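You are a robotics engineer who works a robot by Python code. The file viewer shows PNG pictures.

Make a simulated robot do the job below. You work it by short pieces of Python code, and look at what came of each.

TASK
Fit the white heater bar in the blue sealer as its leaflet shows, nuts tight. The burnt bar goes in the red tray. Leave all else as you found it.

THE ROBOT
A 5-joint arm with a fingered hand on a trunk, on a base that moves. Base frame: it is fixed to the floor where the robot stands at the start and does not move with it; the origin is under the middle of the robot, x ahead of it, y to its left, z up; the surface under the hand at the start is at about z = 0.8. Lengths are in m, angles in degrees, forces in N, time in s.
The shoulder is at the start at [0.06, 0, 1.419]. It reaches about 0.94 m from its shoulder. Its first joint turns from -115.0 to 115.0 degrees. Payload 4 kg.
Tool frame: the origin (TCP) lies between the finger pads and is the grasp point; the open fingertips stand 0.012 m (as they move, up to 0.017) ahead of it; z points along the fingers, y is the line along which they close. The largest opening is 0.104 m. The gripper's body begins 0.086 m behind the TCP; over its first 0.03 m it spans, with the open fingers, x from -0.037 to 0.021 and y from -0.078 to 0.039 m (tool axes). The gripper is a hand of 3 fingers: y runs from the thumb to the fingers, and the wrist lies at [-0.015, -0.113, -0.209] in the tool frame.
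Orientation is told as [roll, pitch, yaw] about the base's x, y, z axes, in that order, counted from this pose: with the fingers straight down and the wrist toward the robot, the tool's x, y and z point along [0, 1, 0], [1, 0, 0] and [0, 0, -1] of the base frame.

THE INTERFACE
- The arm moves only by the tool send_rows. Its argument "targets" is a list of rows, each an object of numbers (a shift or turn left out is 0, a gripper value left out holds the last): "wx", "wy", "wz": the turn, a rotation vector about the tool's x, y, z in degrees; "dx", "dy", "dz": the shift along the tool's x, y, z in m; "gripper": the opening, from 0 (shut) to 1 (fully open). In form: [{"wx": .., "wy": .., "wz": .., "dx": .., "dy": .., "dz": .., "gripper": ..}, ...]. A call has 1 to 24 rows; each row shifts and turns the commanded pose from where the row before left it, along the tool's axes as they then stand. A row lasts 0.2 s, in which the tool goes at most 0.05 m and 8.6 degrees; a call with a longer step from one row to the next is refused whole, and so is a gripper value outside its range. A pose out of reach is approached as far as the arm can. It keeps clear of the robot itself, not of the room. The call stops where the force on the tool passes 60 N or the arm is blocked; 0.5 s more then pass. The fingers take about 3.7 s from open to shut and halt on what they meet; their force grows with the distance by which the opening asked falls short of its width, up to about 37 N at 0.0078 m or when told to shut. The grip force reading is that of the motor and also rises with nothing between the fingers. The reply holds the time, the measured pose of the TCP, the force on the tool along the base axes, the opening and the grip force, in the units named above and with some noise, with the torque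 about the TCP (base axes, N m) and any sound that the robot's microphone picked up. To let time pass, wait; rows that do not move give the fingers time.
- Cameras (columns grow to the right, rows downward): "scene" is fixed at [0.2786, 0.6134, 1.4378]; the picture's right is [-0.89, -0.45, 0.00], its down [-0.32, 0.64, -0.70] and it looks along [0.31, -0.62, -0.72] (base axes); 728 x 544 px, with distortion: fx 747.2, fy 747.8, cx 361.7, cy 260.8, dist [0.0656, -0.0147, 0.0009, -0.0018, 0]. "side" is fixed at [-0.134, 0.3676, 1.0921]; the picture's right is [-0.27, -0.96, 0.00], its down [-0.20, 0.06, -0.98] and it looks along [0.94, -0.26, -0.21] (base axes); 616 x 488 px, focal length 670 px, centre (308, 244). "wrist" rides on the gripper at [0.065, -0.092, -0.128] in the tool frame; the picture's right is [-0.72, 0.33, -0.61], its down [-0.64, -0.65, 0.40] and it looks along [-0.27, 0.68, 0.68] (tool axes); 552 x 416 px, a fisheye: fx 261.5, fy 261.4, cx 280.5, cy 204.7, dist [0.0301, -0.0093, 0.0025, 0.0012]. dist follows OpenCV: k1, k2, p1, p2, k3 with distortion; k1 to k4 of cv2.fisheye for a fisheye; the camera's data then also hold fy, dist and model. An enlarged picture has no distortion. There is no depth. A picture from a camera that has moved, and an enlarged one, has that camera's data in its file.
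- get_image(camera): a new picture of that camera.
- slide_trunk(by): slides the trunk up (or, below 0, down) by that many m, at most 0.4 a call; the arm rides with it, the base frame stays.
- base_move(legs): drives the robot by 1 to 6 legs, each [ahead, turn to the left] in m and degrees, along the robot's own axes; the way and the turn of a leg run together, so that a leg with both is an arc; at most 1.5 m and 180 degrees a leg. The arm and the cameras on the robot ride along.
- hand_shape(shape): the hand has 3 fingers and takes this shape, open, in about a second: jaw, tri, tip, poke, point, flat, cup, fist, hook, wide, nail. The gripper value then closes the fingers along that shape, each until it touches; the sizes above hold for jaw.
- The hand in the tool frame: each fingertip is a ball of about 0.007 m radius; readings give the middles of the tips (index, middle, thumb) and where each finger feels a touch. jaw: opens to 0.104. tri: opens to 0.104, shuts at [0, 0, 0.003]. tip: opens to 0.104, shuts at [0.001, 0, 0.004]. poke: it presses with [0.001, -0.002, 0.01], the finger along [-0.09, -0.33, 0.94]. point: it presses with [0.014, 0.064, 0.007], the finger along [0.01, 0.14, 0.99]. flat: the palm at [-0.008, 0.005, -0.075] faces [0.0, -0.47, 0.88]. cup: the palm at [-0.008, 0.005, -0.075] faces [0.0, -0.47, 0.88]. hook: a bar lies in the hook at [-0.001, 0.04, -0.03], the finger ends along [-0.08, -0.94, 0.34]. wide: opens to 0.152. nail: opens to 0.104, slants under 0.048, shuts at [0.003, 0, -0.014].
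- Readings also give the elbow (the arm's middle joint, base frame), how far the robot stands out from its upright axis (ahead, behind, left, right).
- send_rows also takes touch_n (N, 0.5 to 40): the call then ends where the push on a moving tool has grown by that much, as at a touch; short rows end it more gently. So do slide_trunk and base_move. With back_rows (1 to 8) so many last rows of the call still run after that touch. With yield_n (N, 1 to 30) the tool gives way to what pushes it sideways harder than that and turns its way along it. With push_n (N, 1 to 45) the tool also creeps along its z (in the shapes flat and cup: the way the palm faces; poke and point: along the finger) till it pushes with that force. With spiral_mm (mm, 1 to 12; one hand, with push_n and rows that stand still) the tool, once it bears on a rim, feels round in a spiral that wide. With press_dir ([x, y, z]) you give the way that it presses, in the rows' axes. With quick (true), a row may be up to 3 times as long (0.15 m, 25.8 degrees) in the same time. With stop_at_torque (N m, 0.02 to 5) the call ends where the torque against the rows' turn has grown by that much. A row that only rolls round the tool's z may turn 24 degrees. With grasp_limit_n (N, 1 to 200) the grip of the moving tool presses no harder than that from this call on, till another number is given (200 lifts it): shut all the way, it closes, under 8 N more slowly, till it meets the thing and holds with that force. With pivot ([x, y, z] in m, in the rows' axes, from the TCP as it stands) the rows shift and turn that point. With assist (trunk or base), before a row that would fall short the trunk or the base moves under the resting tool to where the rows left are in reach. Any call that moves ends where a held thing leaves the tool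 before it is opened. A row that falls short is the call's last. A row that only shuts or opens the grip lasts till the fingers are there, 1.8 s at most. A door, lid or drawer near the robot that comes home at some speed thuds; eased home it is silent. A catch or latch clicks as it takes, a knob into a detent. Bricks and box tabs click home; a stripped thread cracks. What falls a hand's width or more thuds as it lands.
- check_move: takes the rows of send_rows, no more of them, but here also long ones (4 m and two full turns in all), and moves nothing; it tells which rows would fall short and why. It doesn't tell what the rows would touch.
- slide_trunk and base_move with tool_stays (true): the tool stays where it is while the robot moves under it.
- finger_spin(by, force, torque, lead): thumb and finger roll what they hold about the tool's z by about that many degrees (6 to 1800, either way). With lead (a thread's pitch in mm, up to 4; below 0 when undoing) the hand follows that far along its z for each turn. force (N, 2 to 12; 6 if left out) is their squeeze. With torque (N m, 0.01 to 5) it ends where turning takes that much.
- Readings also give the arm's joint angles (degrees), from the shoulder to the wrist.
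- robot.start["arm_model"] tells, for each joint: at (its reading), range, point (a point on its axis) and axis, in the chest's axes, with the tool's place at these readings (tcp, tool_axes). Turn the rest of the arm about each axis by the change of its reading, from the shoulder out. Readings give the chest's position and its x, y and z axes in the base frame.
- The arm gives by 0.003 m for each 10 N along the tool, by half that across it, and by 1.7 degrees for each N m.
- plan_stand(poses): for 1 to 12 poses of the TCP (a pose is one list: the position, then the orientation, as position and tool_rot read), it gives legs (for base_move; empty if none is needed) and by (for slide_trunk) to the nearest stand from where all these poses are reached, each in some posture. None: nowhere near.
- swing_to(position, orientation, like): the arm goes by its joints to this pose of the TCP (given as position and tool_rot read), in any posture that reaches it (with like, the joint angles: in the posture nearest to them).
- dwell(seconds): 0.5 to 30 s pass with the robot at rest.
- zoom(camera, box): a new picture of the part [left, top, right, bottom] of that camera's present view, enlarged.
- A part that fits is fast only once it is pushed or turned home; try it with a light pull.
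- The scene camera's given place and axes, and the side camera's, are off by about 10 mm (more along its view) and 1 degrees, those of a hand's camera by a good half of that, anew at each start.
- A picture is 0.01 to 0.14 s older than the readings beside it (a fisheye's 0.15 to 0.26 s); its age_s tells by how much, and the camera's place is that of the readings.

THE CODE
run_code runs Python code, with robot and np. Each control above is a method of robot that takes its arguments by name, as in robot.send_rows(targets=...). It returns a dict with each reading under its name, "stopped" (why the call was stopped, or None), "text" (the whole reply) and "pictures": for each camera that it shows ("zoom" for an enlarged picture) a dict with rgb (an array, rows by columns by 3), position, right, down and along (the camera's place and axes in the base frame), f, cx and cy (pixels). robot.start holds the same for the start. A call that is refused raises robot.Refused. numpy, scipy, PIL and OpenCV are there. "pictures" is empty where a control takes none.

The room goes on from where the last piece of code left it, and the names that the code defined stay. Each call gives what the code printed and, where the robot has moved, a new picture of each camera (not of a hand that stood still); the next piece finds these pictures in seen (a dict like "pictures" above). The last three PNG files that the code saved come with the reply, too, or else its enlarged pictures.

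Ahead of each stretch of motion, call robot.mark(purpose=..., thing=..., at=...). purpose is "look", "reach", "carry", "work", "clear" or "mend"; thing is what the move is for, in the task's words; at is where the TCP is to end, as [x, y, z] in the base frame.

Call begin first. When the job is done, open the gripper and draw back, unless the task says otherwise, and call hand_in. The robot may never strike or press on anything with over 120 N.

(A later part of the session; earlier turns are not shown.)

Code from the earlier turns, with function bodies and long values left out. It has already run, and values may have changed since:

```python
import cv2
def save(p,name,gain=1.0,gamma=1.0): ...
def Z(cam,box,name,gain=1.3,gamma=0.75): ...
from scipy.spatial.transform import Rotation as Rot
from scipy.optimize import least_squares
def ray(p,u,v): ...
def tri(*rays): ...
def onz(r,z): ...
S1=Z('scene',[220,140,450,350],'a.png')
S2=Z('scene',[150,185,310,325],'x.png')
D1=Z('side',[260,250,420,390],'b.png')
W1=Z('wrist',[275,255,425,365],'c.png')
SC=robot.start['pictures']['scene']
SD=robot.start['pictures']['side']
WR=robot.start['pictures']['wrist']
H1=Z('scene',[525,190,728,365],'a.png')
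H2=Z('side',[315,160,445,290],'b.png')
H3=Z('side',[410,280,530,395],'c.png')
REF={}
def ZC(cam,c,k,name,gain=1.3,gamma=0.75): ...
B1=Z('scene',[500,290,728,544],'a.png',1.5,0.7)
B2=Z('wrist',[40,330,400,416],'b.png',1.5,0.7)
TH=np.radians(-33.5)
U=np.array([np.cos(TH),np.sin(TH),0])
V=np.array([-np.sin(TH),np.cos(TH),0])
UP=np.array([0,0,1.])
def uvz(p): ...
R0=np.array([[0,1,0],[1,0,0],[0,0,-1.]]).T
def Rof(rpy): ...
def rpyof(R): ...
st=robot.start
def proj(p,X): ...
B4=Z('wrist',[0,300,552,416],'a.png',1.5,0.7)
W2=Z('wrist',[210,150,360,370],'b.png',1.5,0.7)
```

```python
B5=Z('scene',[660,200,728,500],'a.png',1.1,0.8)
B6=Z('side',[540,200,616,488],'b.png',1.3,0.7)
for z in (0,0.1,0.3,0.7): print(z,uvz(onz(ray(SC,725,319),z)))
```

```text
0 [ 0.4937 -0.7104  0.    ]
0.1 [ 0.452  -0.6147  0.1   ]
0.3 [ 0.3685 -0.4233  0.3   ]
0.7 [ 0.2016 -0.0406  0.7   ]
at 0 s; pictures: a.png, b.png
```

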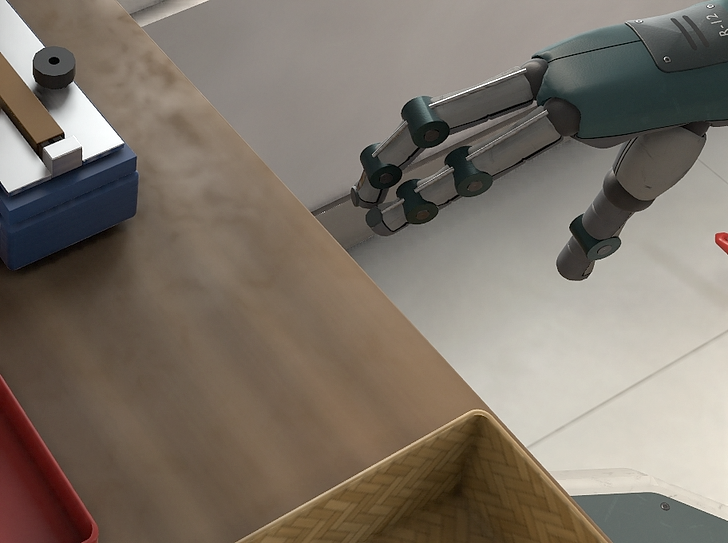

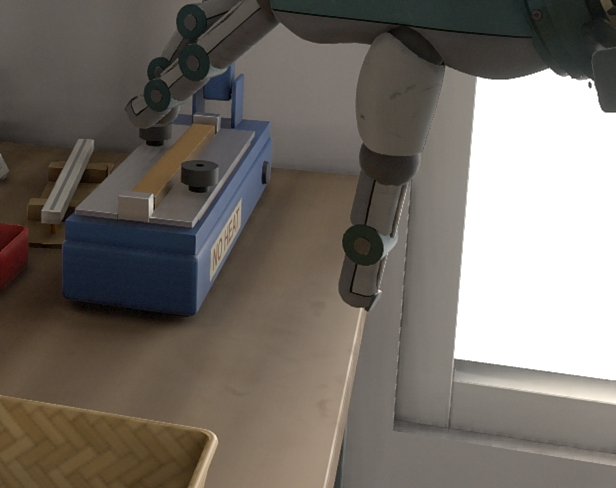

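```python
CAMS=['scene','side','wrist']
def camaxes(p): return np.array([p['right'],p['down'],p['along']],float)
def corrected(p,cam,P):
    A=camaxes(p); u_,s_,vt=np.linalg.svd(A); A=u_@vt
    c=P[cam]
    pos=np.array(p['position'])+A.T@c[:3]
    A2=Rot.from_rotvec(c[3:]).as_matrix()@A
    return pos,A2
def cproj(p,cam,X,P=None):
    P=P or PAR
    pos,A=corrected(p,cam,P); d=(np.asarray(X)-pos)@A.T
    return np.stack([p['cx']+p['f']*d[...,0]/d[...,2],p['cy']+p['f']*d[...,1]/d[...,2]],-1)
def cray(p,cam,u,v,P=None):
    P=P or PAR
    pos,A=corrected(p,cam,P)
    o,d=ray(p,u,v); d=np.linalg.solve(camaxes(p).T,d)
    d=A.T@d; return pos,d/np.linalg.norm(d)
def SL(P,a,b,c):
    x,y,z,t=P['sealer']; return np.array([x+a*np.cos(t)-b*np.sin(t),y+a*np.sin(t)+b*np.cos(t),z+c])
def NB(P,a,b,c):
    x,y,z,t=P['bar']; return np.array([x+a*np.cos(t)-b*np.sin(t),y+a*np.sin(t)+b*np.cos(t),z+c])
PAR={'scene':np.zeros(6),'side':np.zeros(6),'wrist':np.zeros(6),'sealer':np.array([.578,.104,.868,TH]),
 'fr':np.array([.108,.0365,.004]),'deck':np.array([-.114,.16,.04]),'nut':np.array([.05,.027,.02]),'ridge':np.array([.09,.008,.014]),
 'bar':np.array([.692,.149,.84,np.radians(-23)]),'bard':np.array([.094,.007])}
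OBS=[]
def ob(p,cam,uv,fn,s=1.5,name=''): OBS.append((dict((k,v) for k,v in p.items() if k!='rgb'),cam,np.array(uv,float),fn,s,name))
fr=lambda i,j:(lambda P:SL(P,i*P['fr'][0],j*P['fr'][1],P['fr'][2]))
dk=lambda i,j:(lambda P:SL(P,P['deck'][0 if i<0 else 1],j*P['deck'][2],0))
nt=lambda i:(lambda P:SL(P,i*P['nut'][0],i*P['nut'][1],P['nut'][2]))
rg=lambda i,j:(lambda P:SL(P,i*P['ridge'][0],j*P['ridge'][1],P['ridge'][2]))
br=lambda i,j:(lambda P:NB(P,i*P['bard'][0],j*P['bard'][1],0))
sN,sF,dN=REF['sN'],REF['sF'],REF['dN']
for uv,fn in [((227,484),fr(-1,1)),((603,321),fr(-1,-1)),((645,364),dk(-1,-1)),((375,53),nt(-1)),((319,323),rg(-1,1)),((409,288),rg(-1,-1))]: ob(sN,'scene',uv,fn,name='sN')
for uv,fn in [((208,277),fr(1,1)),((543,160),fr(1,-1)),((81,149),dk(1,1)),((441,30),dk(1,-1)),((379,376),nt(1)),((375,257),rg(1,1)),((456,229),rg(1,-1))]: ob(sF,'scene',uv,fn,name='sF')
ob(S1,'scene',(402,453),dk(-1,1),name='S1')
for uv,fn in [((52,294),fr(-1,1)),((464,339),fr(-1,-1)),((17,335),dk(-1,1)),((476,386),dk(-1,-1)),((488,140),nt(-1))]: ob(dN,'side',uv,fn,name='dN')
for uv,fn in [((527,96),fr(1,-1)),((559,75),dk(1,-1)),((445,84),rg(1,-1)),((88,260),br(-1,1)),((126,262),br(-1,-1)),((164,112),br(1,1)),((196,113),br(1,-1))]: ob(D1,'side',uv,fn,name='D1')
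for uv,fn in [((505,417),br(-1,1)),((546,396),br(-1,-1)),((152,63),br(1,1)),((189,45),br(1,-1))]: ob(S2,'scene',uv,fn,name='S2')
ob(W1,'wrist',(370,277),fr(1,-1),name='W1'); ob(W1,'wrist',(405,300),dk(1,-1),name='W1')
p0=np.array(st['position']);Rs=Rof(st['tool_rot'])
def hp(key,p,R): return lambda P:p+R@P[key]
for key,obs in {'mP':[(H1,'scene',(226,262)),(H2,'side',(251,199))],'mD':[(H1,'scene',(149,334)),(H2,'side',(181,311))],'iP':[(H1,'scene',(300,348)),(H2,'side',(257,289))],'iD':[(H1,'scene',(210,396)),(H2,'side',(175,362))],'tD':[(H1,'scene',(518,456)),(H3,'side',(292,276)),(W2,'wrist',(199,384))]}.items():
    X,_=tri(*[ray(p,*uv) for p,c,uv in obs]); PAR['o_'+key]=Rs.T@(X-p0)
    for p,c,uv in obs: ob(p,c,uv,hp('o_'+key,p0,Rs),1.5,key)
ft=[p0+Rs@t for t in st['fingertips']]
cst=lambda X:(lambda P:X)
for p,c,uv,i in [(H1,'scene',(143,408),0),(H1,'scene',(118,362),1),(H1,'scene',(465,482),2),(H2,'side',(142,400),0),(H3,'side',(279,385),2),(W2,'wrist',(301,99),0),(W2,'wrist',(333,128),1),(W2,'wrist',(174,445),2)]:
    ob(p,c,uv,cst(ft[i]),5 if c!='wrist' else 3,'tip%d'%i)
def solve(verbose=True):
    global PAR
    keys=list(PAR);sz=[len(PAR[k]) for k in keys]
    def un(x):
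        o={};i=0
        for k,n in zip(keys,sz): o[k]=x[i:i+n];i+=n
        return o
    def res(x):
        P=un(x);r=[]
        for p,c,uv,fn,s,n in OBS: r+=list((cproj(p,c,fn(P),P)-uv)/s)
        for c in CAMS:
            k=.55 if c=='wrist' else 1
            r+=list(P[c]/(k*np.array([.008,.008,.014,.014,.014,.014])))
        for f in PRI: r+=list(np.atleast_1d(f(P)))
        return np.array(r)
    s=least_squares(res,np.concatenate([PAR[k] for k in keys]),x_scale=0.001,loss='soft_l1',f_scale=2)
    PAR=un(s.x); sd=un(np.sqrt(np.diag(np.linalg.pinv(s.jac.T@s.jac))))
    if verbose:
        for k in keys: print(k,PAR[k],'+-',sd[k])
        for p,c,uv,fn,s_,n in OBS:
            e=cproj(p,c,fn(PAR))-uv
            if np.abs(e).max()>1.5*s_: print('res',n,uv,e)
        print('cost',s.cost,len(OBS),np.degrees(PAR['sealer'][3]),np.degrees(PAR['bar'][3]))
PRI=[]
solve()
```

```text
scene [-0.0019  0.0057 -0.0028  0.0027  0.0115 -0.0021] +- [0.0038 0.0025 0.0054 0.0039 0.0059 0.0043]
side [-0.0026 -0.0035  0.0004  0.0031 -0.0123  0.0046] +- [0.0025 0.0012 0.0038 0.0021 0.0053 0.0027]
wrist [ 0.0005  0.0019  0.0039 -0.0023  0.0083  0.0007] +- [0.0009 0.0013 0.0016 0.0055 0.0049 0.005 ]
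sealer [ 0.5908  0.0979  0.8599 -0.587 ] +- [0.0031 0.002  0.001  0.0052]
fr [0.112  0.0373 0.0054] +- [0.0013 0.0003 0.0003]
deck [-0.1199  0.169   0.0412] +- [0.0013 0.0021 0.0004]
nut [0.0493 0.0275 0.0224] +- [0.0006 0.0003 0.0004]
ridge [0.0934 0.0089 0.0121] +- [0.0011 0.0002 0.0004]
bar [ 0.709   0.143   0.8295 -0.405 ] +- [0.0044 0.0026 0.0014 0.0055]
bard [0.0984 0.0068] +- [0.0012 0.0002]
o_mP [-0.0025  0.0624 -0.0413] +- [0.0009 0.0008 0.0008]
o_mD [-0.0032  0.0647 -0.013 ] +- [0.0009 0.0008 0.0008]
o_iP [ 0.0162  0.0432 -0.0364] +- [0.0009 0.0007 0.0008]
o_iD [ 0.014   0.0519 -0.0127] +- [0.0009 0.0007 0.0007]
o_tD [ 0.0101 -0.0524 -0.0193] +- [0.0007 0.0005 0.0007]
cost 6.976726998687276 51 -33.63248623753782 -23.2049234884174
at 0 s; pictures: none, as the robot has not moved
```

```python
from scipy.optimize import brentq
AM=robot.start['arm_model']
TA=np.array(AM['tool_axes']); u_,s_,vt=np.linalg.svd(TA); TA=u_@vt
ROLL=TA@np.array(AM['axis'][6]); WRI=TA@(np.array(AM['point'][5])-AM['tcp'])
print(ROLL,WRI)
def fk(q):
    R=np.eye(3);t=np.zeros(3)
    for i in (0,1,3,5,6):
        ax=np.array(AM['axis'][i]);ax=ax/np.linalg.norm(ax);pt=np.array(AM['point'][i])
        Ri=Rot.from_rotvec(ax*np.radians(q[i]-AM['at'][i])).as_matrix()
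        t=t+R@(pt-Ri@pt);R=R@Ri
    return R@np.array(AM['tcp'])+t,R@TA.T
r=robot.get_image(camera='side'); print([k for k in r]); print(r['text'])
r=robot.zoom(camera='wrist',box=[200,150,300,250]); print([k for k in r]); print(r['text'])
r=robot.check_move(targets=[{'dz':0.0}]); print(r)
for uv in [(0,410),(0,450),(0,510)]: print(uvz(onz(ray(B4,*uv),.8)),uvz(onz(ray(B4,*uv),0)))
for uv in [(727,340),(727,400),(727,460)]: print([uvz(onz(cray(SC,'scene',*uv),z)) for z in (0,.15,.3)])
for n,uv,z in [('table corner',(343,131),.8),('edge',(608,424),.8),('edge mid',(480,283),.8),('leaf1',(152,248),.8),('leaf2',(303,541),.8),('floorwall',(540,335),0)]: print(n,uvz(onz(cray(SC,'scene',*uv),z)))
for a,b in [((224,338),(214,328)),((286,313),(269,334)),((325,532),(100,410)),((608,425),(380,456)),((152,248),(257,301))]:
    X,e=tri(cray(SC,'scene',*a),cray(SD,'side',*b)); print(uvz(X),e)
print(uvz(tri(cray(SC,'scene',343,131),cray(W1,'wrist',470,509))[0]))
print('leaf top',uvz(tri(cray(SC,'scene',27,487),cray(WR,'wrist',266,62))[0]))
print(uvz(SL(PAR,0,0,0)),uvz(NB(PAR,0,0,0)),uvz(nt(-1)(PAR)),uvz(nt(1)(PAR)))
```

```text
[0.     0.6018 0.7986] [-0.015  -0.1135 -0.2092]
['stopped', 'text', 'taken', 'pictures']
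taken
['stopped', 'text', '5.30 times; it has an f, cx and cy of its own', 'pictures']
5.30 times; it has an f, cx and cy of its own
{'stopped': None, 'text': 'every row is in reach\nfingertips at the last pose, as now bent (base frame): [[0.319, 0.217, 0.977], [0.33, 0.204, 0.975], [0.236, 0.154, 0.922]]', 'every row is in reach': '', 'fingertips at the last pose, as now bent (base frame)': [[0.319, 0.217, 0.977], [0.33, 0.204, 0.975], [0.236, 0.154, 0.922]], 'pictures': {}}
[-0.0221  0.2652  0.8   ] [-0.1814  0.5159  0.    ]
[-0.0073  0.2444  0.8   ] [-0.1134  0.4201  0.    ]
[0.0108 0.2188 0.8   ] [-0.03    0.3026  0.    ]
[array([ 0.4481, -0.6281,  0.    ]), array([ 0.3897, -0.4925,  0.15  ]), array([ 0.3314, -0.3569,  0.3   ])]
[array([ 0.3296, -0.4956,  0.    ]), array([ 0.2836, -0.3739,  0.15  ]), array([ 0.2376, -0.2521,  0.3   ])]
[array([ 0.2262, -0.3794, -0.    ]), array([ 0.191 , -0.2698,  0.15  ]), array([ 0.1558, -0.1602,  0.3   ])]
table corner [0.668  0.2701 0.8   ]
edge [0.12   0.2738 0.8   ]
edge mid [0.3318 0.2726 0.8   ]
leaf1 [0.5748 0.5813 0.8   ]
leaf2 [0.1618 0.582  0.8   ]
floorwall [ 0.677  -0.2532  0.    ]
[0.3772 0.5646 0.831 ] [1.1, 1.1]
[0.3762 0.4951 0.8314] [0.5, 0.5]
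[0.1468 0.5667 0.8311] [0.7, 0.7]
[0.0981 0.3108 0.8588] [0.3, 0.3]
[0.5638 0.5835 0.8089] [1.3, 1.3]
[0.6669 0.2705 0.8014]
leaf top [0.1503 0.7323 1.0622]
[0.4387 0.4077 0.8599] [0.5123 0.5106 0.8295] [0.3893 0.3803 0.8824] [0.488  0.4351 0.8824]
at 0 s; pictures: scene, wrist, side, 036_zoom.png
```

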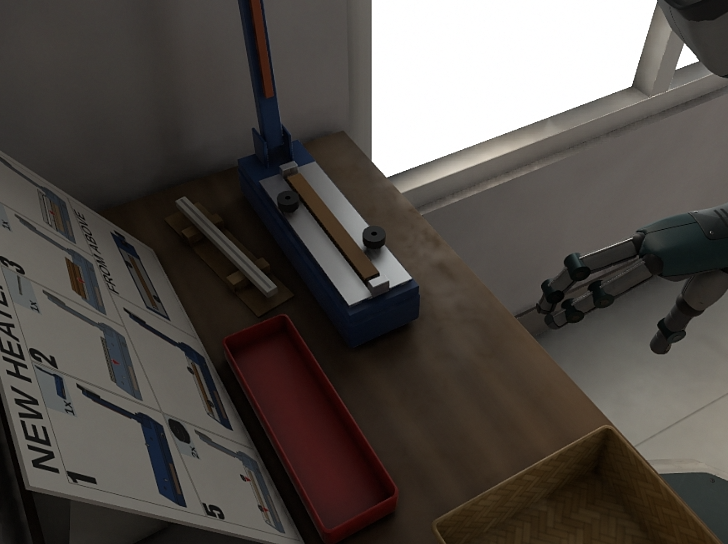

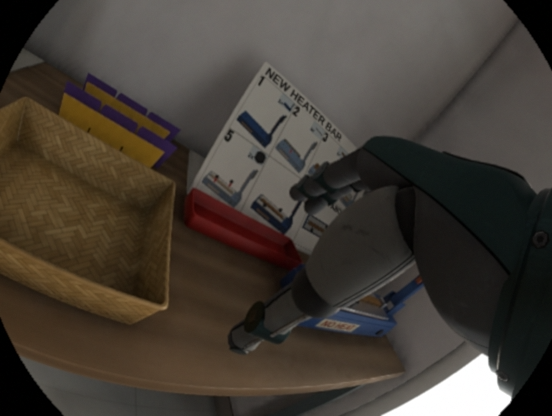

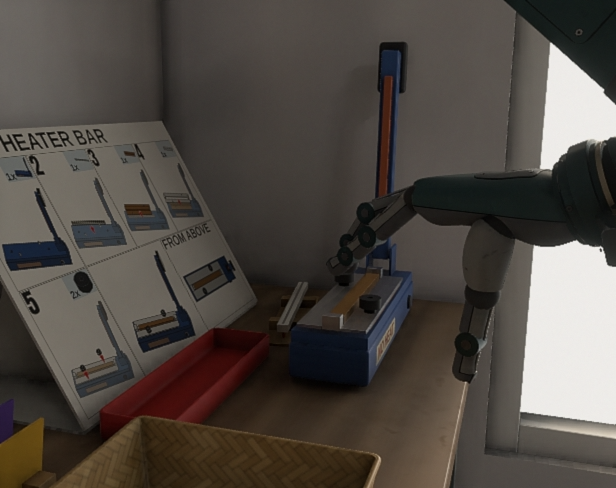

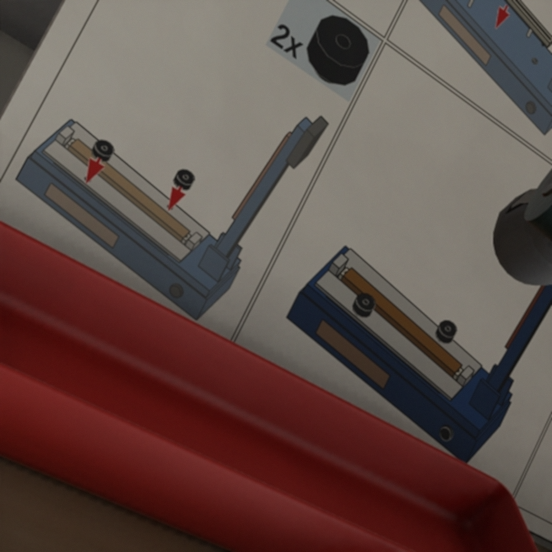

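```python
CUR=dict(robot.start); LOG=[]
def W(u,v,z): return u*U+v*V+z*UP
def upd(r,show=True):
    for k,v in r.items():
        if k!='pictures': CUR[k]=v
    LOG.append({k:v for k,v in r.items() if k!='pictures'})
    if show: print(r['text']); print('uvz',uvz(np.array(CUR['position'])))
    return r
def pose(): return np.array(CUR['position']),Rof(CUR['tool_rot'])
def shoulder(): return np.array(CUR['chest position'])+0.06*np.array(CUR['chest axes'][0])-0.0002*np.array(CUR['chest axes'][1])
def Rypl(yaw,pitch,lean):
    return Rot.from_euler('z',yaw,degrees=True).as_matrix()@Rot.from_euler('y',pitch,degrees=True).as_matrix()@Rot.from_euler('x',lean,degrees=True).as_matrix()@R0
def defect(p,R,s=None):
    s=shoulder() if s is None else s
    w=p+R@WRI-s; a=R@ROLL
    return np.degrees(np.arctan2(w[0]*a[1]-w[1]*a[0],w[0]*a[0]+w[1]*a[1]))
def feas(p,pitch=0,lean=0,s=None):
    s=shoulder() if s is None else s
    az=np.degrees(np.arctan2(p[1]-s[1],p[0]-s[0]))
    y=brentq(lambda y:defect(p,Rypl(y,pitch,lean),s),az-50,az+50); return Rypl(y,pitch,lean)
def lean_for(p,yaw,pitch=0,s=None): return brentq(lambda l:defect(p,Rypl(yaw,pitch,l),s),-45,45)
def rows_from(poses,grips=None,start=None):
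    p,R=start or pose(); rows=[]
    for i,(p2,R2) in enumerate(poses):
        d=R.T@(p2-p); w=np.degrees(Rot.from_matrix(R.T@R2).as_rotvec())
        row=dict(zip(('dx','dy','dz','wx','wy','wz'),map(float,list(d)+list(w))))
        if grips is not None and grips[i] is not None: row['gripper']=float(grips[i])
        rows.append(row); p,R=p2,R2
    return rows
def path(ctrl,n,pitch=0,lean=0,ease=True):
    p,R=pose(); l0,p0_,_=rpyof(R); P=[p]+[np.array(c) for c in ctrl]; out=[]
    ts=np.linspace(0,1,400); Q=[np.tile(q,(400,1)) for q in P]
    while len(Q)>1: Q=[a*(1-ts[:,None])+b*ts[:,None] for a,b in zip(Q[:-1],Q[1:])]
    C=Q[0]; L=np.r_[0,np.cumsum(np.linalg.norm(np.diff(C,axis=0),axis=1))]+ts*1e-9
    for i in range(1,n+1):
        t=i/n; s=(0.35*t+0.65*t*t*(3-2*t)) if ease else t
        q=np.array([np.interp(s*L[-1],L,C[:,k]) for k in range(3)])
        out.append((q,feas(q,p0_+(pitch-p0_)*s,l0+(lean-l0)*s)))
    return out
def go(ctrl,n,pitch=0,lean=0,grip=None,ease=True,hold=0,show=True,**kw):
    ps=path(ctrl,n,pitch,lean,ease); ps+= [ps[-1]]*hold
    rows=rows_from(ps,None if grip is None else [grip]*len(ps))
    c=robot.check_move(targets=rows)
    if 'every row is in reach' not in c['text']: print(c['text']); raise Exception('not in reach')
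    return upd(robot.send_rows(targets=rows,**kw),show)
nutA=nt(-1)(PAR); nutB=nt(1)(PAR)
robot.mark(purpose='reach',thing='near nut',at=[float(x) for x in nutA+[0,0,0.005]])
upd(robot.hand_shape(shape='tip'))
upd(robot.base_move(legs=[[0,-68]]));
```

```text
time_s: 0.9
position: [0.2792, 0.1821, 0.9511]
tool_rot: [3.0, -28.4, 33.8]
contact_force: [-0.1, 0.2, 0.0]
torque: [0.01, -0.01, -0.04]
opening: 0.1029
grasp_force: 0.1
shape: tip
fingertips: [[0.0012, 0.058, 0.0032], [-0.0091, -0.0041, -0.0427], [-0.0007, -0.0583, 0.0019]]
joint angles: [-36.4, 97.3, 0.0, 132.5, 0.0, -115.2, 3.0]
elbow: [0.3277, 0.1983, 1.3371]
trunk travel left (down, up): [-0.932, 0.058]
robot x, y, heading: [-0.0023, -0.0008, -0.1]
stands out: [0.411, 0.286, 0.326, 0.326]
chest position: [-0.0008, 0.0003, 1.4185]
chest axes: [[1.0, 0.0, 0.0], [0.0, 1.0, -0.0002], [0.0, 0.0002, 1.0]]
uvz [0.1323 0.306  0.9511]
time_s: 4.4
position: [0.271, -0.196, 0.9516]
tool_rot: [3.1, -28.2, -35.4]
contact_force: [1.1, 1.1, 0.0]
torque: [-0.01, 0.0, 0.03]
opening: 0.1036
grasp_force: 0.0
shape: tip
fingertips: [[0.001, 0.0583, 0.002], [-0.0094, -0.0035, -0.0474], [0.0003, -0.06, 0.0025]]
joint angles: [-36.5, 97.4, 0.0, 132.4, 0.0, -115.1, 3.0]
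elbow: [0.2964, -0.2367, 1.3405]
trunk travel left (down, up): [-0.932, 0.058]
robot x, y, heading: [-0.0023, 0.0019, -69.3]
stands out: [0.411, 0.286, 0.326, 0.326]
chest position: [-0.0005, 0.0003, 1.4185]
chest axes: [[0.3547, -0.935, 0.0001], [0.935, 0.3547, -0.0002], [0.0002, 0.0002, 1.0]]
uvz [ 0.3342 -0.0139  0.9516]
at 4 s; pictures: scene, wrist, side
```

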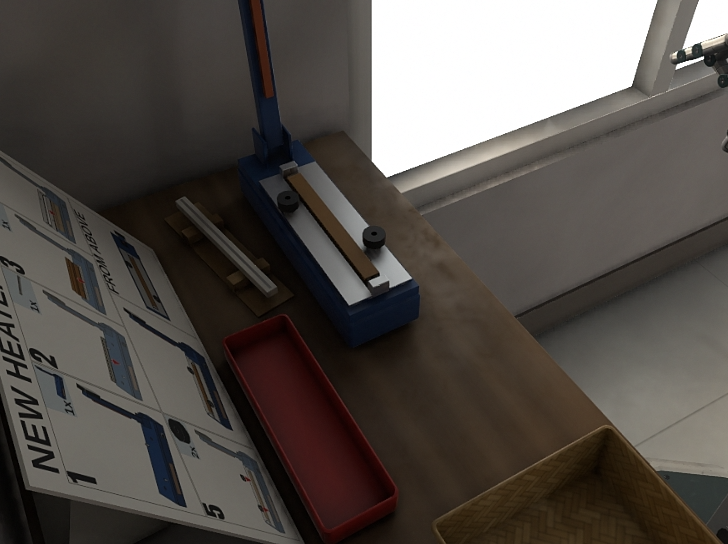

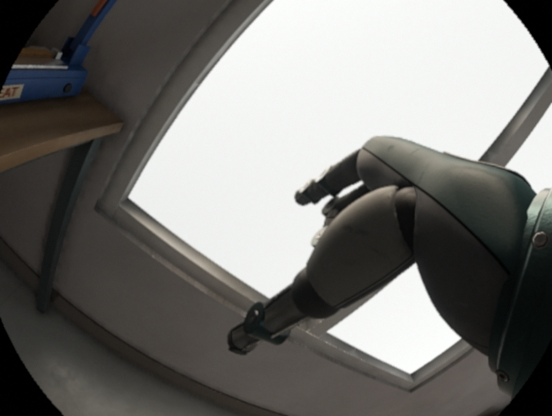

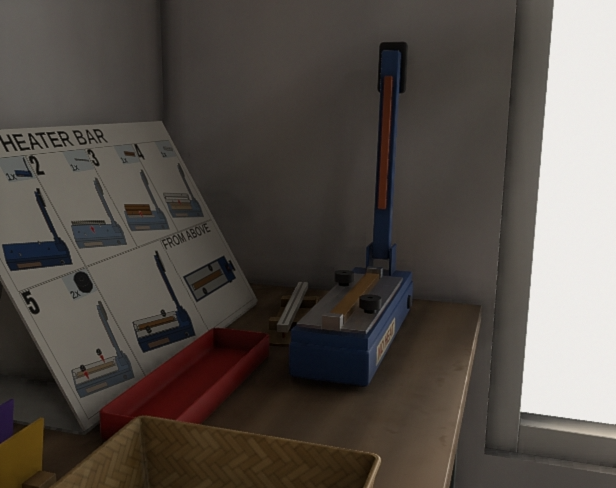

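```python
REF['dF']=ZC('side',(370,285),6,'a.png',1.6,0.7)
W3=Z('wrist',[0,20,130,140],'b.png',2,0.7)
W4=Z('wrist',[0,200,260,416],'c.png',2,0.7)
print({k:v for k,v in W3.items() if k!='rgb'})
for k,v in {'frFR':fr(1,-1),'dkFR':dk(1,-1),'nutB':nt(1),'nutA':nt(-1),'frFL':fr(1,1),'dkFL':dk(1,1),'rg':rg(1,-1),'rg2':rg(1,1)}.items(): print(k,cproj(W3,'wrist',v(PAR)),cproj(REF['dF'],'side',v(PAR)))
```

```text
{'position': array([ 0.1851, -0.0647,  1.0232]), 'right': array([-0.4224, -0.6219,  0.6594]), 'down': array([-0.6584, -0.2895, -0.6947]), 'along': array([ 0.623 , -0.7276, -0.2872]), 'f': 296.4, 'cx': 635.4, 'cy': 635.4, 'age_s': 0.177}
frFR [283.2097 405.4579] [503.2709 199.3525]
dkFR [338.628  428.3832] [558.8309 163.9577]
nutB [ 99.8324 282.3219] [154.8695 168.2253]
nutA [-113.348   238.0198] [309.8927 317.6796]
frFL [197.9582 340.5055] [180.1845 172.1692]
dkFL [263.3396 369.7895] [220.9935 136.5219]
rg [229.34   366.2712] [362.6998 179.9101]
rg2 [207.2189 349.4491] [284.3604 173.3631]
at 4 s; pictures: a.png, b.png, c.png
```

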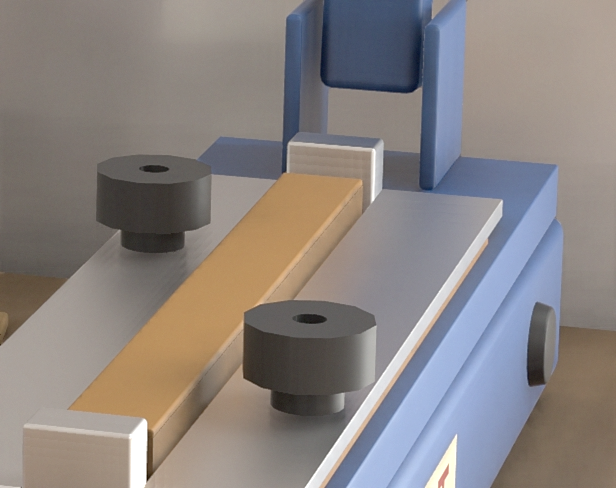

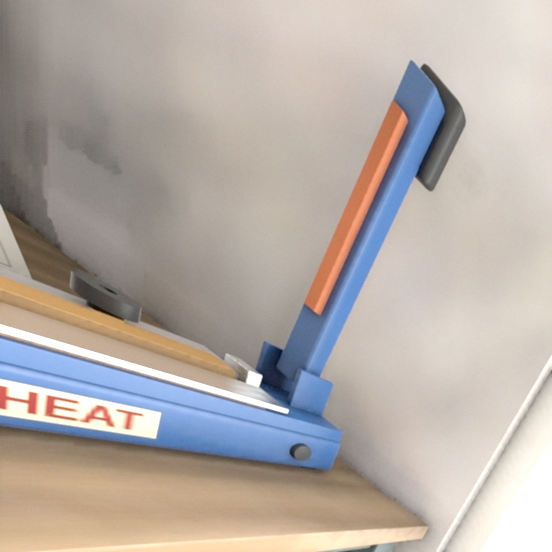

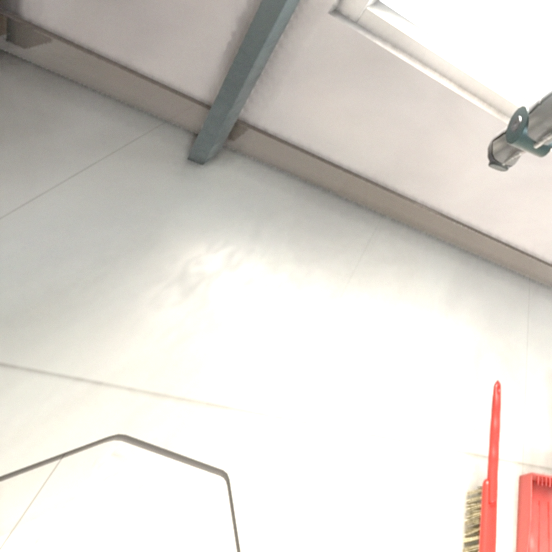

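```python
for uv in [(498,382),(484,480),(467,490),(465,551),(521,476),(225,148),(380,215),(551,289),(188,160),(202,163)]: print(uv,uvz(onz(cray(W4,'wrist',*uv),0.01)))
for uv in [(0,480),(118,436),(228,472),(238,551)]: print(uv,np.array(CUR['chest axes'])@onz(cray(W4,'wrist',*uv),0.13))
Z('scene',[680,280,728,340],'c.png',1,1);
W5=Z('wrist',[200,330,420,416],'b.png',1.2,0.8)
```

```text
(498, 382) [ 0.4398 -0.666   0.01  ]
(484, 480) [ 0.31   -0.6533  0.01  ]
(467, 490) [ 0.2969 -0.6109  0.01  ]
(465, 551) [ 0.2406 -0.6251  0.01  ]
(521, 476) [ 0.3213 -0.7609  0.01  ]
(225, 148) [0.6694 0.2854 0.01  ]
(380, 215) [ 0.6694 -0.1613  0.01  ]
(551, 289) [ 0.6691 -0.8701  0.01  ]
(188, 160) [0.6207 0.3167 0.01  ]
(202, 163) [0.6252 0.2908 0.01  ]
(0, 480) [0.1389 0.2411 0.13  ]
(118, 436) [0.2087 0.2007 0.13  ]
(228, 472) [0.2881 0.0675 0.13  ]
(238, 551) [ 0.2867 -0.0121  0.13  ]
at 4 s; pictures: c.png, b.png
```

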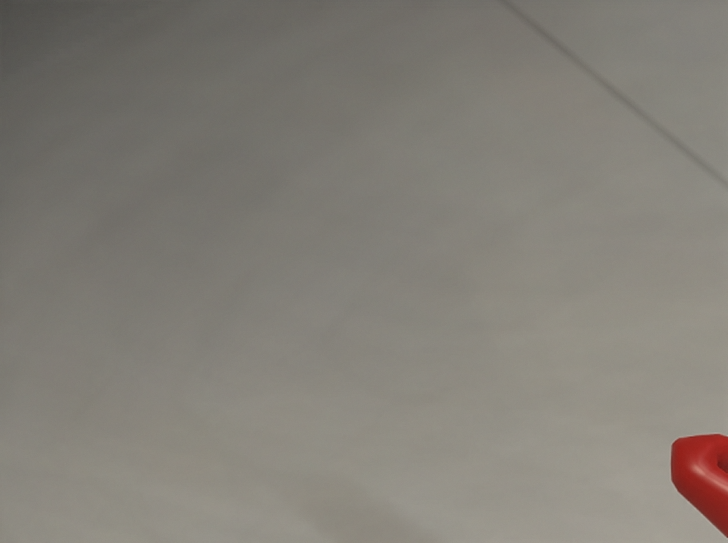

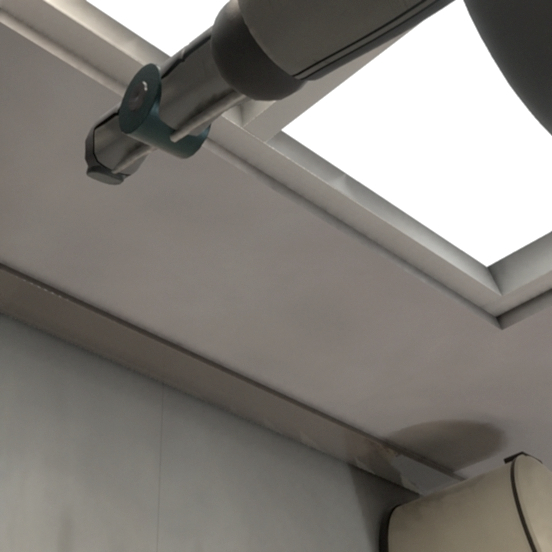

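```python
dF=REF['dF']
for uv,fn in [((502,200),fr(1,-1)),((558,165),dk(1,-1)),((154,168),nt(1)),((310,318),nt(-1)),((221,137),dk(1,1)),((362,180),rg(1,-1)),((284,173),rg(1,1))]: ob(dF,'side',uv,fn,name='dF')
ob(W3,'wrist',(288,408),fr(1,-1),3,name='W3'); ob(W3,'wrist',(342,431),dk(1,-1),3,name='W3')
CA=np.array(CUR['chest axes'])
tgt=CA[0]*0.068+CA[1]*0.468+UP*0.945
print(uvz(tgt))
go([W(0.40,0.15,0.99),tgt],13,grip=0.46)
```

```text
[0.3285 0.3402 0.9449]
would fall short: row 5, 6, 7, 8, 9, 10, 11, 12, 13 (row 5: the arm would meet the robot's body; short by 0.035 m and 6.0 degrees; another posture of the arm reaches the last pose; with assist the robot looks for a place from which the rows are in reach)
fingertips at the last pose, as now bent (base frame): [[0.516, 0.121, 0.942], [0.46, 0.093, 0.991], [0.404, 0.084, 0.942]]
Traceback (most recent call last):
  File "code17", line 8, in <module>
    go([W(0.40,0.15,0.99),tgt],13,grip=0.46)
    ~~^^^^^^^^^^^^^^^^^^^^^^^^^^^^^^^^^^^^^^
  File "code14", line 45, in go
    if 'every row is in reach' not in c['text']: print(c['text']); raise Exception('not in reach')
                                                                   ^^^^^^^^^^^^^^^^^^^^^^^^^^^^^^^
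Exception: not in reach
at 4 s; pictures: scene, wrist, side
```

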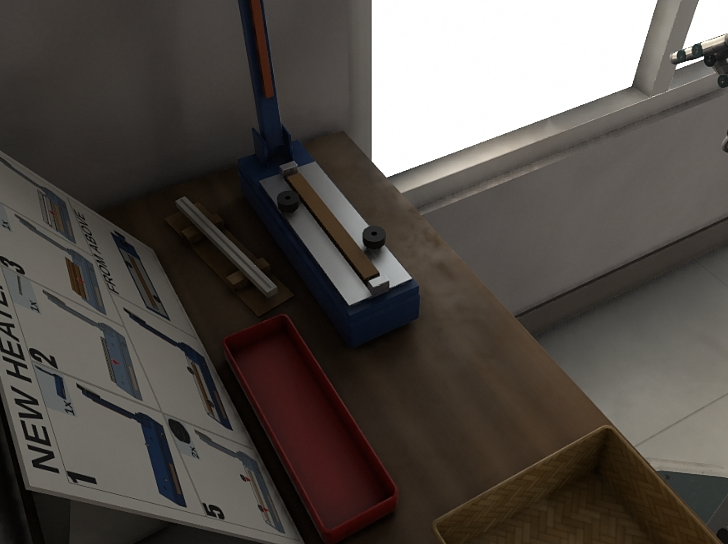

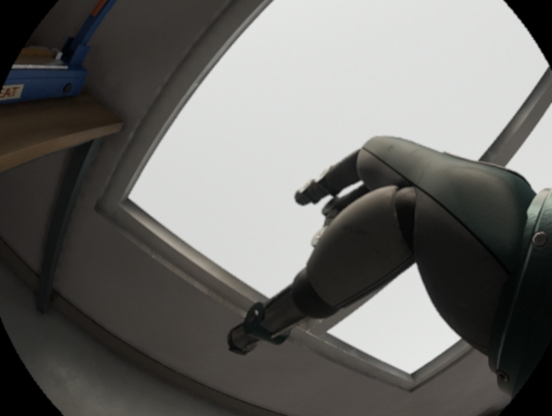

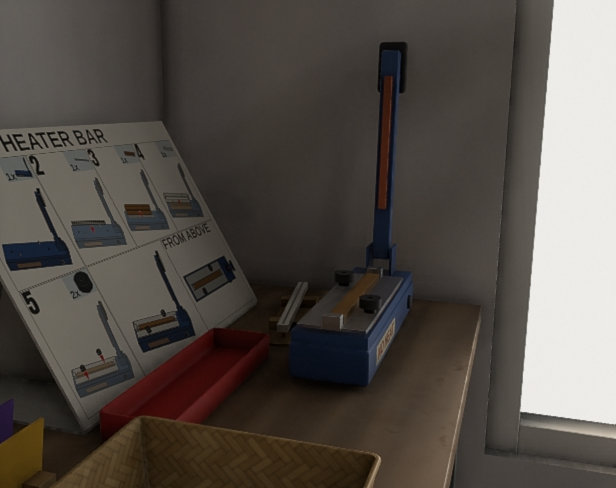

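```python
s=shoulder()
def pol(az,r,z):
    a=np.radians(az); CA=np.array(CUR['chest axes']); p=shoulder()+r*(np.cos(a)*CA[0]+np.sin(a)*CA[1]); p[2]=z; return p
for z in (0.82,0.88,0.95,1.05,1.15):
  for r_ in (0.40,0.47,0.55,0.63):
    ps=path([pol(37,r_,z)],8,ease=False)
    azs=list(np.linspace(42,112,15))
    ps+=[(pol(a,r_,z),feas(pol(a,r_,z))) for a in azs]
    c=robot.check_move(targets=rows_from(ps))
    print(z,r_,c['text'].split('\n')[0][:210])
```

```text
0.82 0.4 would fall short: row 23 (row 23: the arm would meet the robot's body; short by 0.023 m and 3.0 degrees; no clear posture reaches the last pose from here; with assist the robot looks for a place from which the 
0.82 0.47 would fall short: row 23 (row 23: the arm would meet the robot's body; short by 0.029 m and 3.0 degrees; no clear posture reaches the last pose from here; with assist the robot looks for a place from which the 
0.82 0.55 would fall short: row 23 (row 23: the arm would meet the robot's body; short by 0.037 m and 4.0 degrees; no clear posture reaches the last pose from here; with assist the robot looks for a place from which the 
0.82 0.63 would fall short: row 23 (row 23: the arm would meet the robot's body; short by 0.041 m and 3.0 degrees; no clear posture reaches the last pose from here; with assist the robot looks for a place from which the 
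0.88 0.4 would fall short: row 23 (row 23: the arm would meet the robot's body; short by 0.023 m and 3.0 degrees; no clear posture reaches the last pose from here; with assist the robot looks for a place from which the 
0.88 0.47 would fall short: row 23 (row 23: the arm would meet the robot's body; short by 0.029 m and 3.0 degrees; no clear posture reaches the last pose from here; with assist the robot looks for a place from which the 
0.88 0.55 would fall short: row 23 (row 23: the arm would meet the robot's body; short by 0.037 m and 4.0 degrees; no clear posture reaches the last pose from here; with assist the robot looks for a place from which the 
0.88 0.63 would fall short: row 23 (row 23: the arm would meet the robot's body; short by 0.041 m and 3.0 degrees; no clear posture reaches the last pose from here; with assist the robot looks for a place from which the 
0.95 0.4 would fall short: row 23 (row 23: the arm would meet the robot's body; short by 0.023 m and 3.0 degrees; no clear posture reaches the last pose from here; with assist the robot looks for a place from which the 
0.95 0.47 would fall short: row 23 (row 23: the arm would meet the robot's body; short by 0.029 m and 3.0 degrees; no clear posture reaches the last pose from here; with assist the robot looks for a place from which the 
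0.95 0.55 would fall short: row 23 (row 23: the arm would meet the robot's body; short by 0.037 m and 4.0 degrees; no clear posture reaches the last pose from here; with assist the robot looks for a place from which the 
0.95 0.63 would fall short: row 23 (row 23: the arm would meet the robot's body; short by 0.041 m and 3.0 degrees; no clear posture reaches the last pose from here; with assist the robot looks for a place from which the 
1.05 0.4 would fall short: row 23 (row 23: the arm would meet the robot's body; short by 0.023 m and 3.0 degrees; no clear posture reaches the last pose from here; with assist the robot looks for a place from which the 
1.05 0.47 would fall short: row 23 (row 23: the arm would meet the robot's body; short by 0.029 m and 3.0 degrees; no clear posture reaches the last pose from here; with assist the robot looks for a place from which the 
1.05 0.55 would fall short: row 23 (row 23: the arm would meet the robot's body; short by 0.037 m and 4.0 degrees; no clear posture reaches the last pose from here; with assist the robot looks for a place from which the 
1.05 0.63 would fall short: row 23 (row 23: the arm would meet the robot's body; short by 0.041 m and 3.0 degrees; no clear posture reaches the last pose from here; with assist the robot looks for a place from which the 
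1.15 0.4 would fall short: row 4, 5, 6, 7, 8, 9, 10, 11, 12, 13, 14, 15, 16, 17, 18, 19, 20, 21, 22, 23 (row 4: joint 3 at its end (1 is at the shoulder); short by 0.016 m and 2.0 degrees; no clear posture reaches the l
1.15 0.47 would fall short: row 22, 23 (row 22: the arm would meet the robot's body; short by 0.017 m and 2.0 degrees; no clear posture reaches the last pose from here; with assist the robot looks for a place from which 
1.15 0.55 would fall short: row 22, 23 (row 22: the arm would meet the robot's body; short by 0.021 m and 2.0 degrees; no clear posture reaches the last pose from here; with assist the robot looks for a place from which 
1.15 0.63 would fall short: row 23 (row 23: the arm would meet the robot's body; short by 0.041 m and 3.0 degrees; no clear posture reaches the last pose from here; with assist the robot looks for a place from which the
at 4 s; pictures: scene, wrist, side
```

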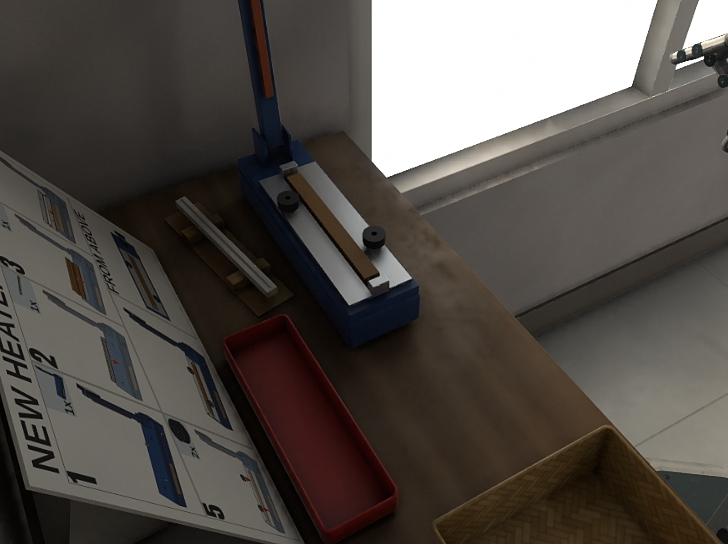

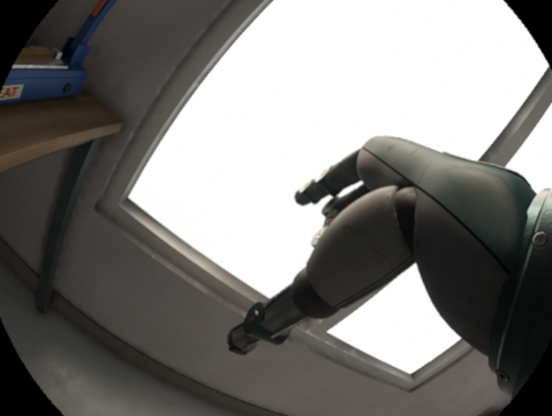

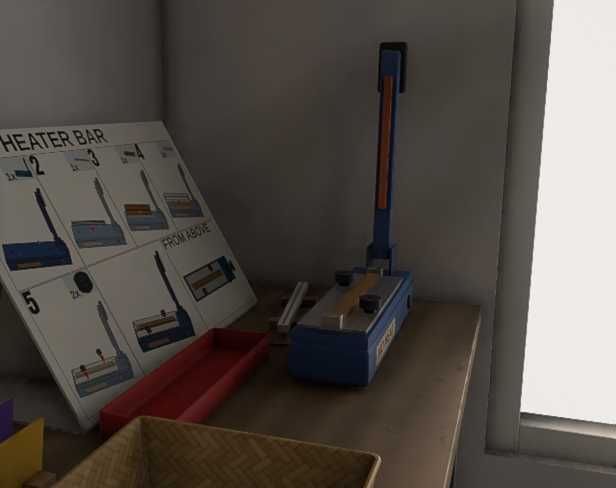

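```python
ok=None
for c_ in [W(0.40,0.12,0.95),W(0.44,0.12,0.95),W(0.46,0.08,0.94),W(0.50,0.08,0.94),W(0.52,0.04,0.93)]:
    c=robot.check_move(targets=rows_from(path([c_,tgt],14)))
    print(uvz(c_),c['text'][:150])
    if 'every row' in c['text']: ok=c_;break
if ok is not None: go([ok,tgt],14,grip=0.46)
```

```text
[0.4  0.12 0.95] would fall short: row 5, 6, 7, 8, 9, 10, 11, 12, 13, 14 (row 5: the arm would meet the robot's body; short by 0.004 m and 1.0 degrees; another posture
[0.44 0.12 0.95] would fall short: row 7, 8, 12 (row 7: the arm would meet the robot's body; short by 0.032 m and 5.0 degrees; another posture of the arm reaches the l
[0.46 0.08 0.94] every row is in reach
fingertips at the last pose, as now bent (base frame): [[0.516, 0.121, 0.943], [0.46, 0.093, 0.992], [0.404, 0.084, 0.943]]
time_s: 7.5
position: [0.4623, 0.1028, 0.944]
tool_rot: [-0.1, -0.1, 18.0]
contact_force: [0.6, -0.5, -0.6]
torque: [0.0, 0.01, 0.01]
opening: 0.046
grasp_force: 0.0
shape: tip
fingertips: [[0.0002, 0.0312, 0.005], [-0.0094, -0.0035, -0.0474], [-0.0003, -0.0315, 0.0024]]
joint angles: [-87.1, 68.4, 0.0, 113.6, 0.0, -39.0, -0.1]
elbow: [0.3344, 0.0424, 1.5101]
joints allow a turn about the tool's z of: [0.0, 0.0]
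trunk travel left (down, up): [-0.932, 0.058]
robot x, y, heading: [-0.0023, 0.0019, -69.3]
stands out: [0.286, 0.286, 0.522, 0.326]
chest position: [-0.0005, 0.0005, 1.4185]
chest axes: [[0.3557, -0.9346, 0.0002], [0.9346, 0.3557, -0.0003], [0.0002, 0.0003, 1.0]]
uvz [0.3288 0.3409 0.944 ]
at 8 s; pictures: scene, wrist, side
```

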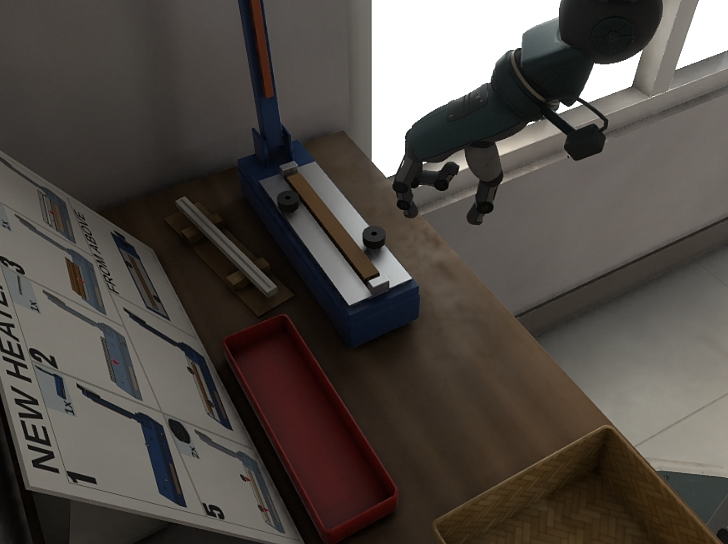

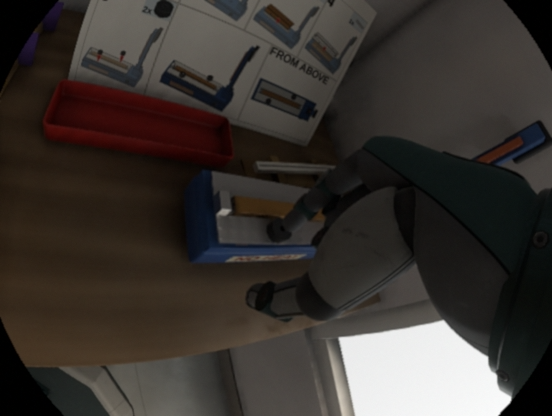

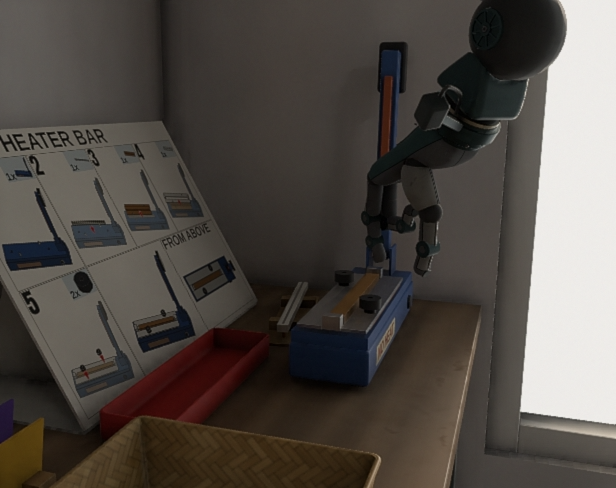

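```python
def ZP(cam,X,k,name,gain=1.5,gamma=0.7):
    p=robot.get_image(camera=cam)['pictures'][cam]
    pos,A=corrected(p,cam,PAR); d=A@(np.array(X)-pos)
    K=np.array([[p['f'],0,p['cx']],[0,p.get('fy',p['f']),p['cy']],[0,0,1]])
    if cam=='wrist': uv=cv2.fisheye.distortPoints(np.array([[d[:2]/d[2]]]),K,np.array(p['dist']))[0,0]
    else: uv=cv2.projectPoints(d[None],np.zeros(3),np.zeros(3),K,np.array(p.get('dist',np.zeros(5))))[0][0,0]
    return ZC(cam,uv,k,name,gain,gamma)
P2=pose()
C2s=ZP('scene',P2[0]+[0,0,.015],5,'a.png',2)
C2d=ZP('side',P2[0]+[0,0,.015],5,'b.png',2)
C2w=Z('wrist',[180,150,330,320],'c.png',2,.7)
print(cproj(C2w,'wrist',np.array([fr(-1,1)(PAR),fr(-1,-1)(PAR),dk(-1,1)(PAR),dk(-1,-1)(PAR),nutA,br(-1,1)(PAR),br(-1,-1)(PAR)])))
for p,c in ((C2s,'scene'),(C2d,'side'),(C2w,'wrist')): print(cproj(p,c,np.array([P2[0]+P2[1]@t for t in CUR['fingertips']])))
FT2=CUR['fingertips']
```

```text
[[148.3075  73.0309]
 [169.6095 292.4037]
 [117.7482  66.5139]
 [137.3647 310.9236]
 [363.6394 248.9899]
 [285.8473  43.0451]
 [294.7344  68.959 ]]
[[199.4126 332.8419]
 [398.4548 111.3774]
 [518.9578 353.7692]]
[[203.6035 311.7999]
 [363.0809  80.1745]
 [417.9057 361.8001]]
[[387.2669 222.6805]
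 [559.2128 289.8461]
 [292.9344 455.2313]]
at 8 s; pictures: a.png, b.png, c.png
```

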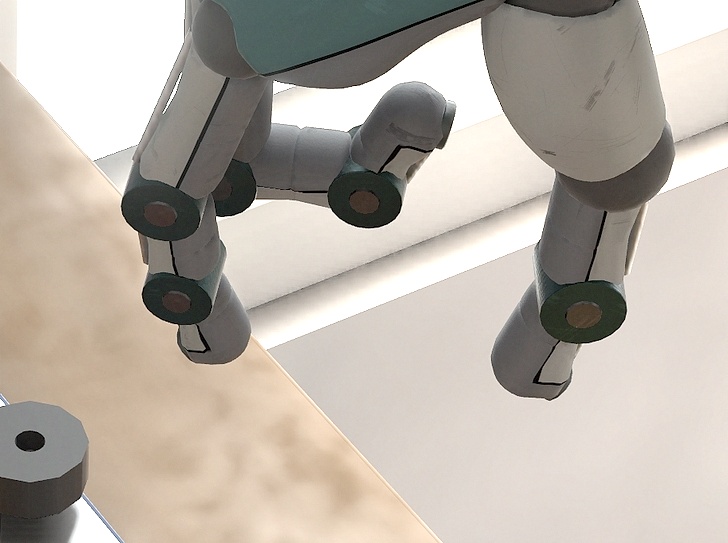

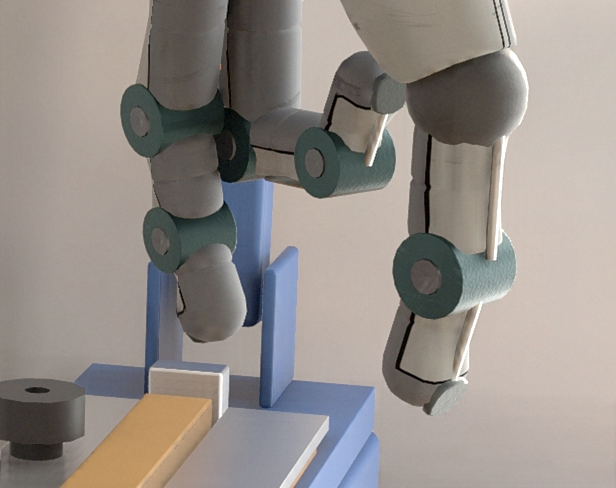

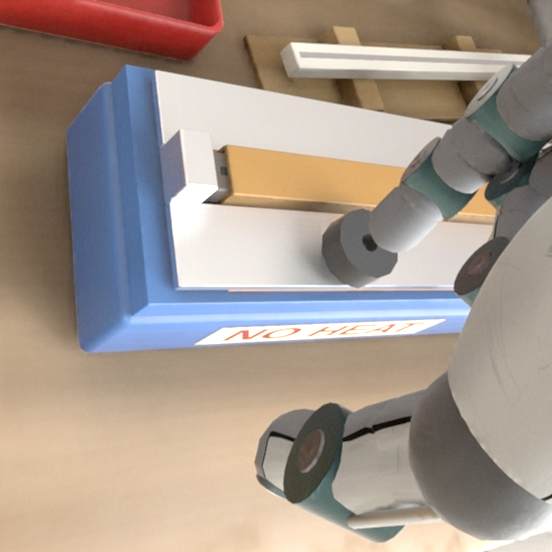

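```python
upd(robot.base_move(legs=[[0.366,39.5]]))
print('shoulder',uvz(shoulder()))
P3=pose(); FT3=CUR['fingertips']
C3s=ZP('scene',P3[0]+[0,0,.015],5,'a.png',2)
C3d=ZP('side',P3[0]+[0,0,.015],5,'b.png',2)
C3w=Z('wrist',[150,170,330,320],'c.png',2,.7)
print(cproj(C3w,'wrist',np.array([fr(-1,1)(PAR),fr(-1,-1)(PAR),dk(-1,1)(PAR),dk(-1,-1)(PAR),nutA,br(-1,1)(PAR),br(-1,-1)(PAR)])))
for p,c in ((C3s,'scene'),(C3d,'side'),(C3w,'wrist')): print(cproj(p,c,np.array([P3[0]+P3[1]@t for t in CUR['fingertips']])))
```

```text
time_s: 10.0
position: [0.5261, 0.0948, 0.946]
tool_rot: [0.0, -0.1, 56.8]
contact_force: [0.3, -0.2, -1.1]
torque: [0.0, -0.02, 0.02]
opening: 0.046
grasp_force: 0.1
shape: tip
fingertips: [[0.0002, 0.0312, 0.005], [-0.0094, -0.0035, -0.0474], [-0.0003, -0.0315, 0.0024]]
joint angles: [-87.3, 68.3, 0.0, 113.7, 0.0, -39.2, 0.1]
elbow: [0.463, -0.0288, 1.5071]
trunk travel left (down, up): [-0.932, 0.058]
robot x, y, heading: [0.2342, -0.2773, -30.2]
stands out: [0.286, 0.286, 0.521, 0.326]
chest position: [0.2328, -0.2747, 1.4189]
chest axes: [[0.863, -0.5052, 0.0006], [0.5052, 0.863, -0.0002], [-0.0004, 0.0005, 1.0]]
uvz [0.3864 0.3694 0.946 ]
shoulder [ 0.4057 -0.0975  1.4189]
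[[224.0806  81.4716]
 [ 90.6864 231.7904]
 [206.3687  67.7174]
 [ 53.3443 230.7419]
 [300.0291 317.1356]
 [393.5753 172.2803]
 [387.3895 194.626 ]]
[[229.7786 398.3426]
 [357.168  108.8535]
 [493.4469 286.4547]]
[[165.4905 323.5956]
 [337.5545  89.3033]
 [451.2374 331.6885]]
[[435.4956 194.591 ]
 [594.2846 255.9279]
 [350.8538 406.7704]]
at 10 s; pictures: scene, wrist, side, a.png, b.png, c.png
```

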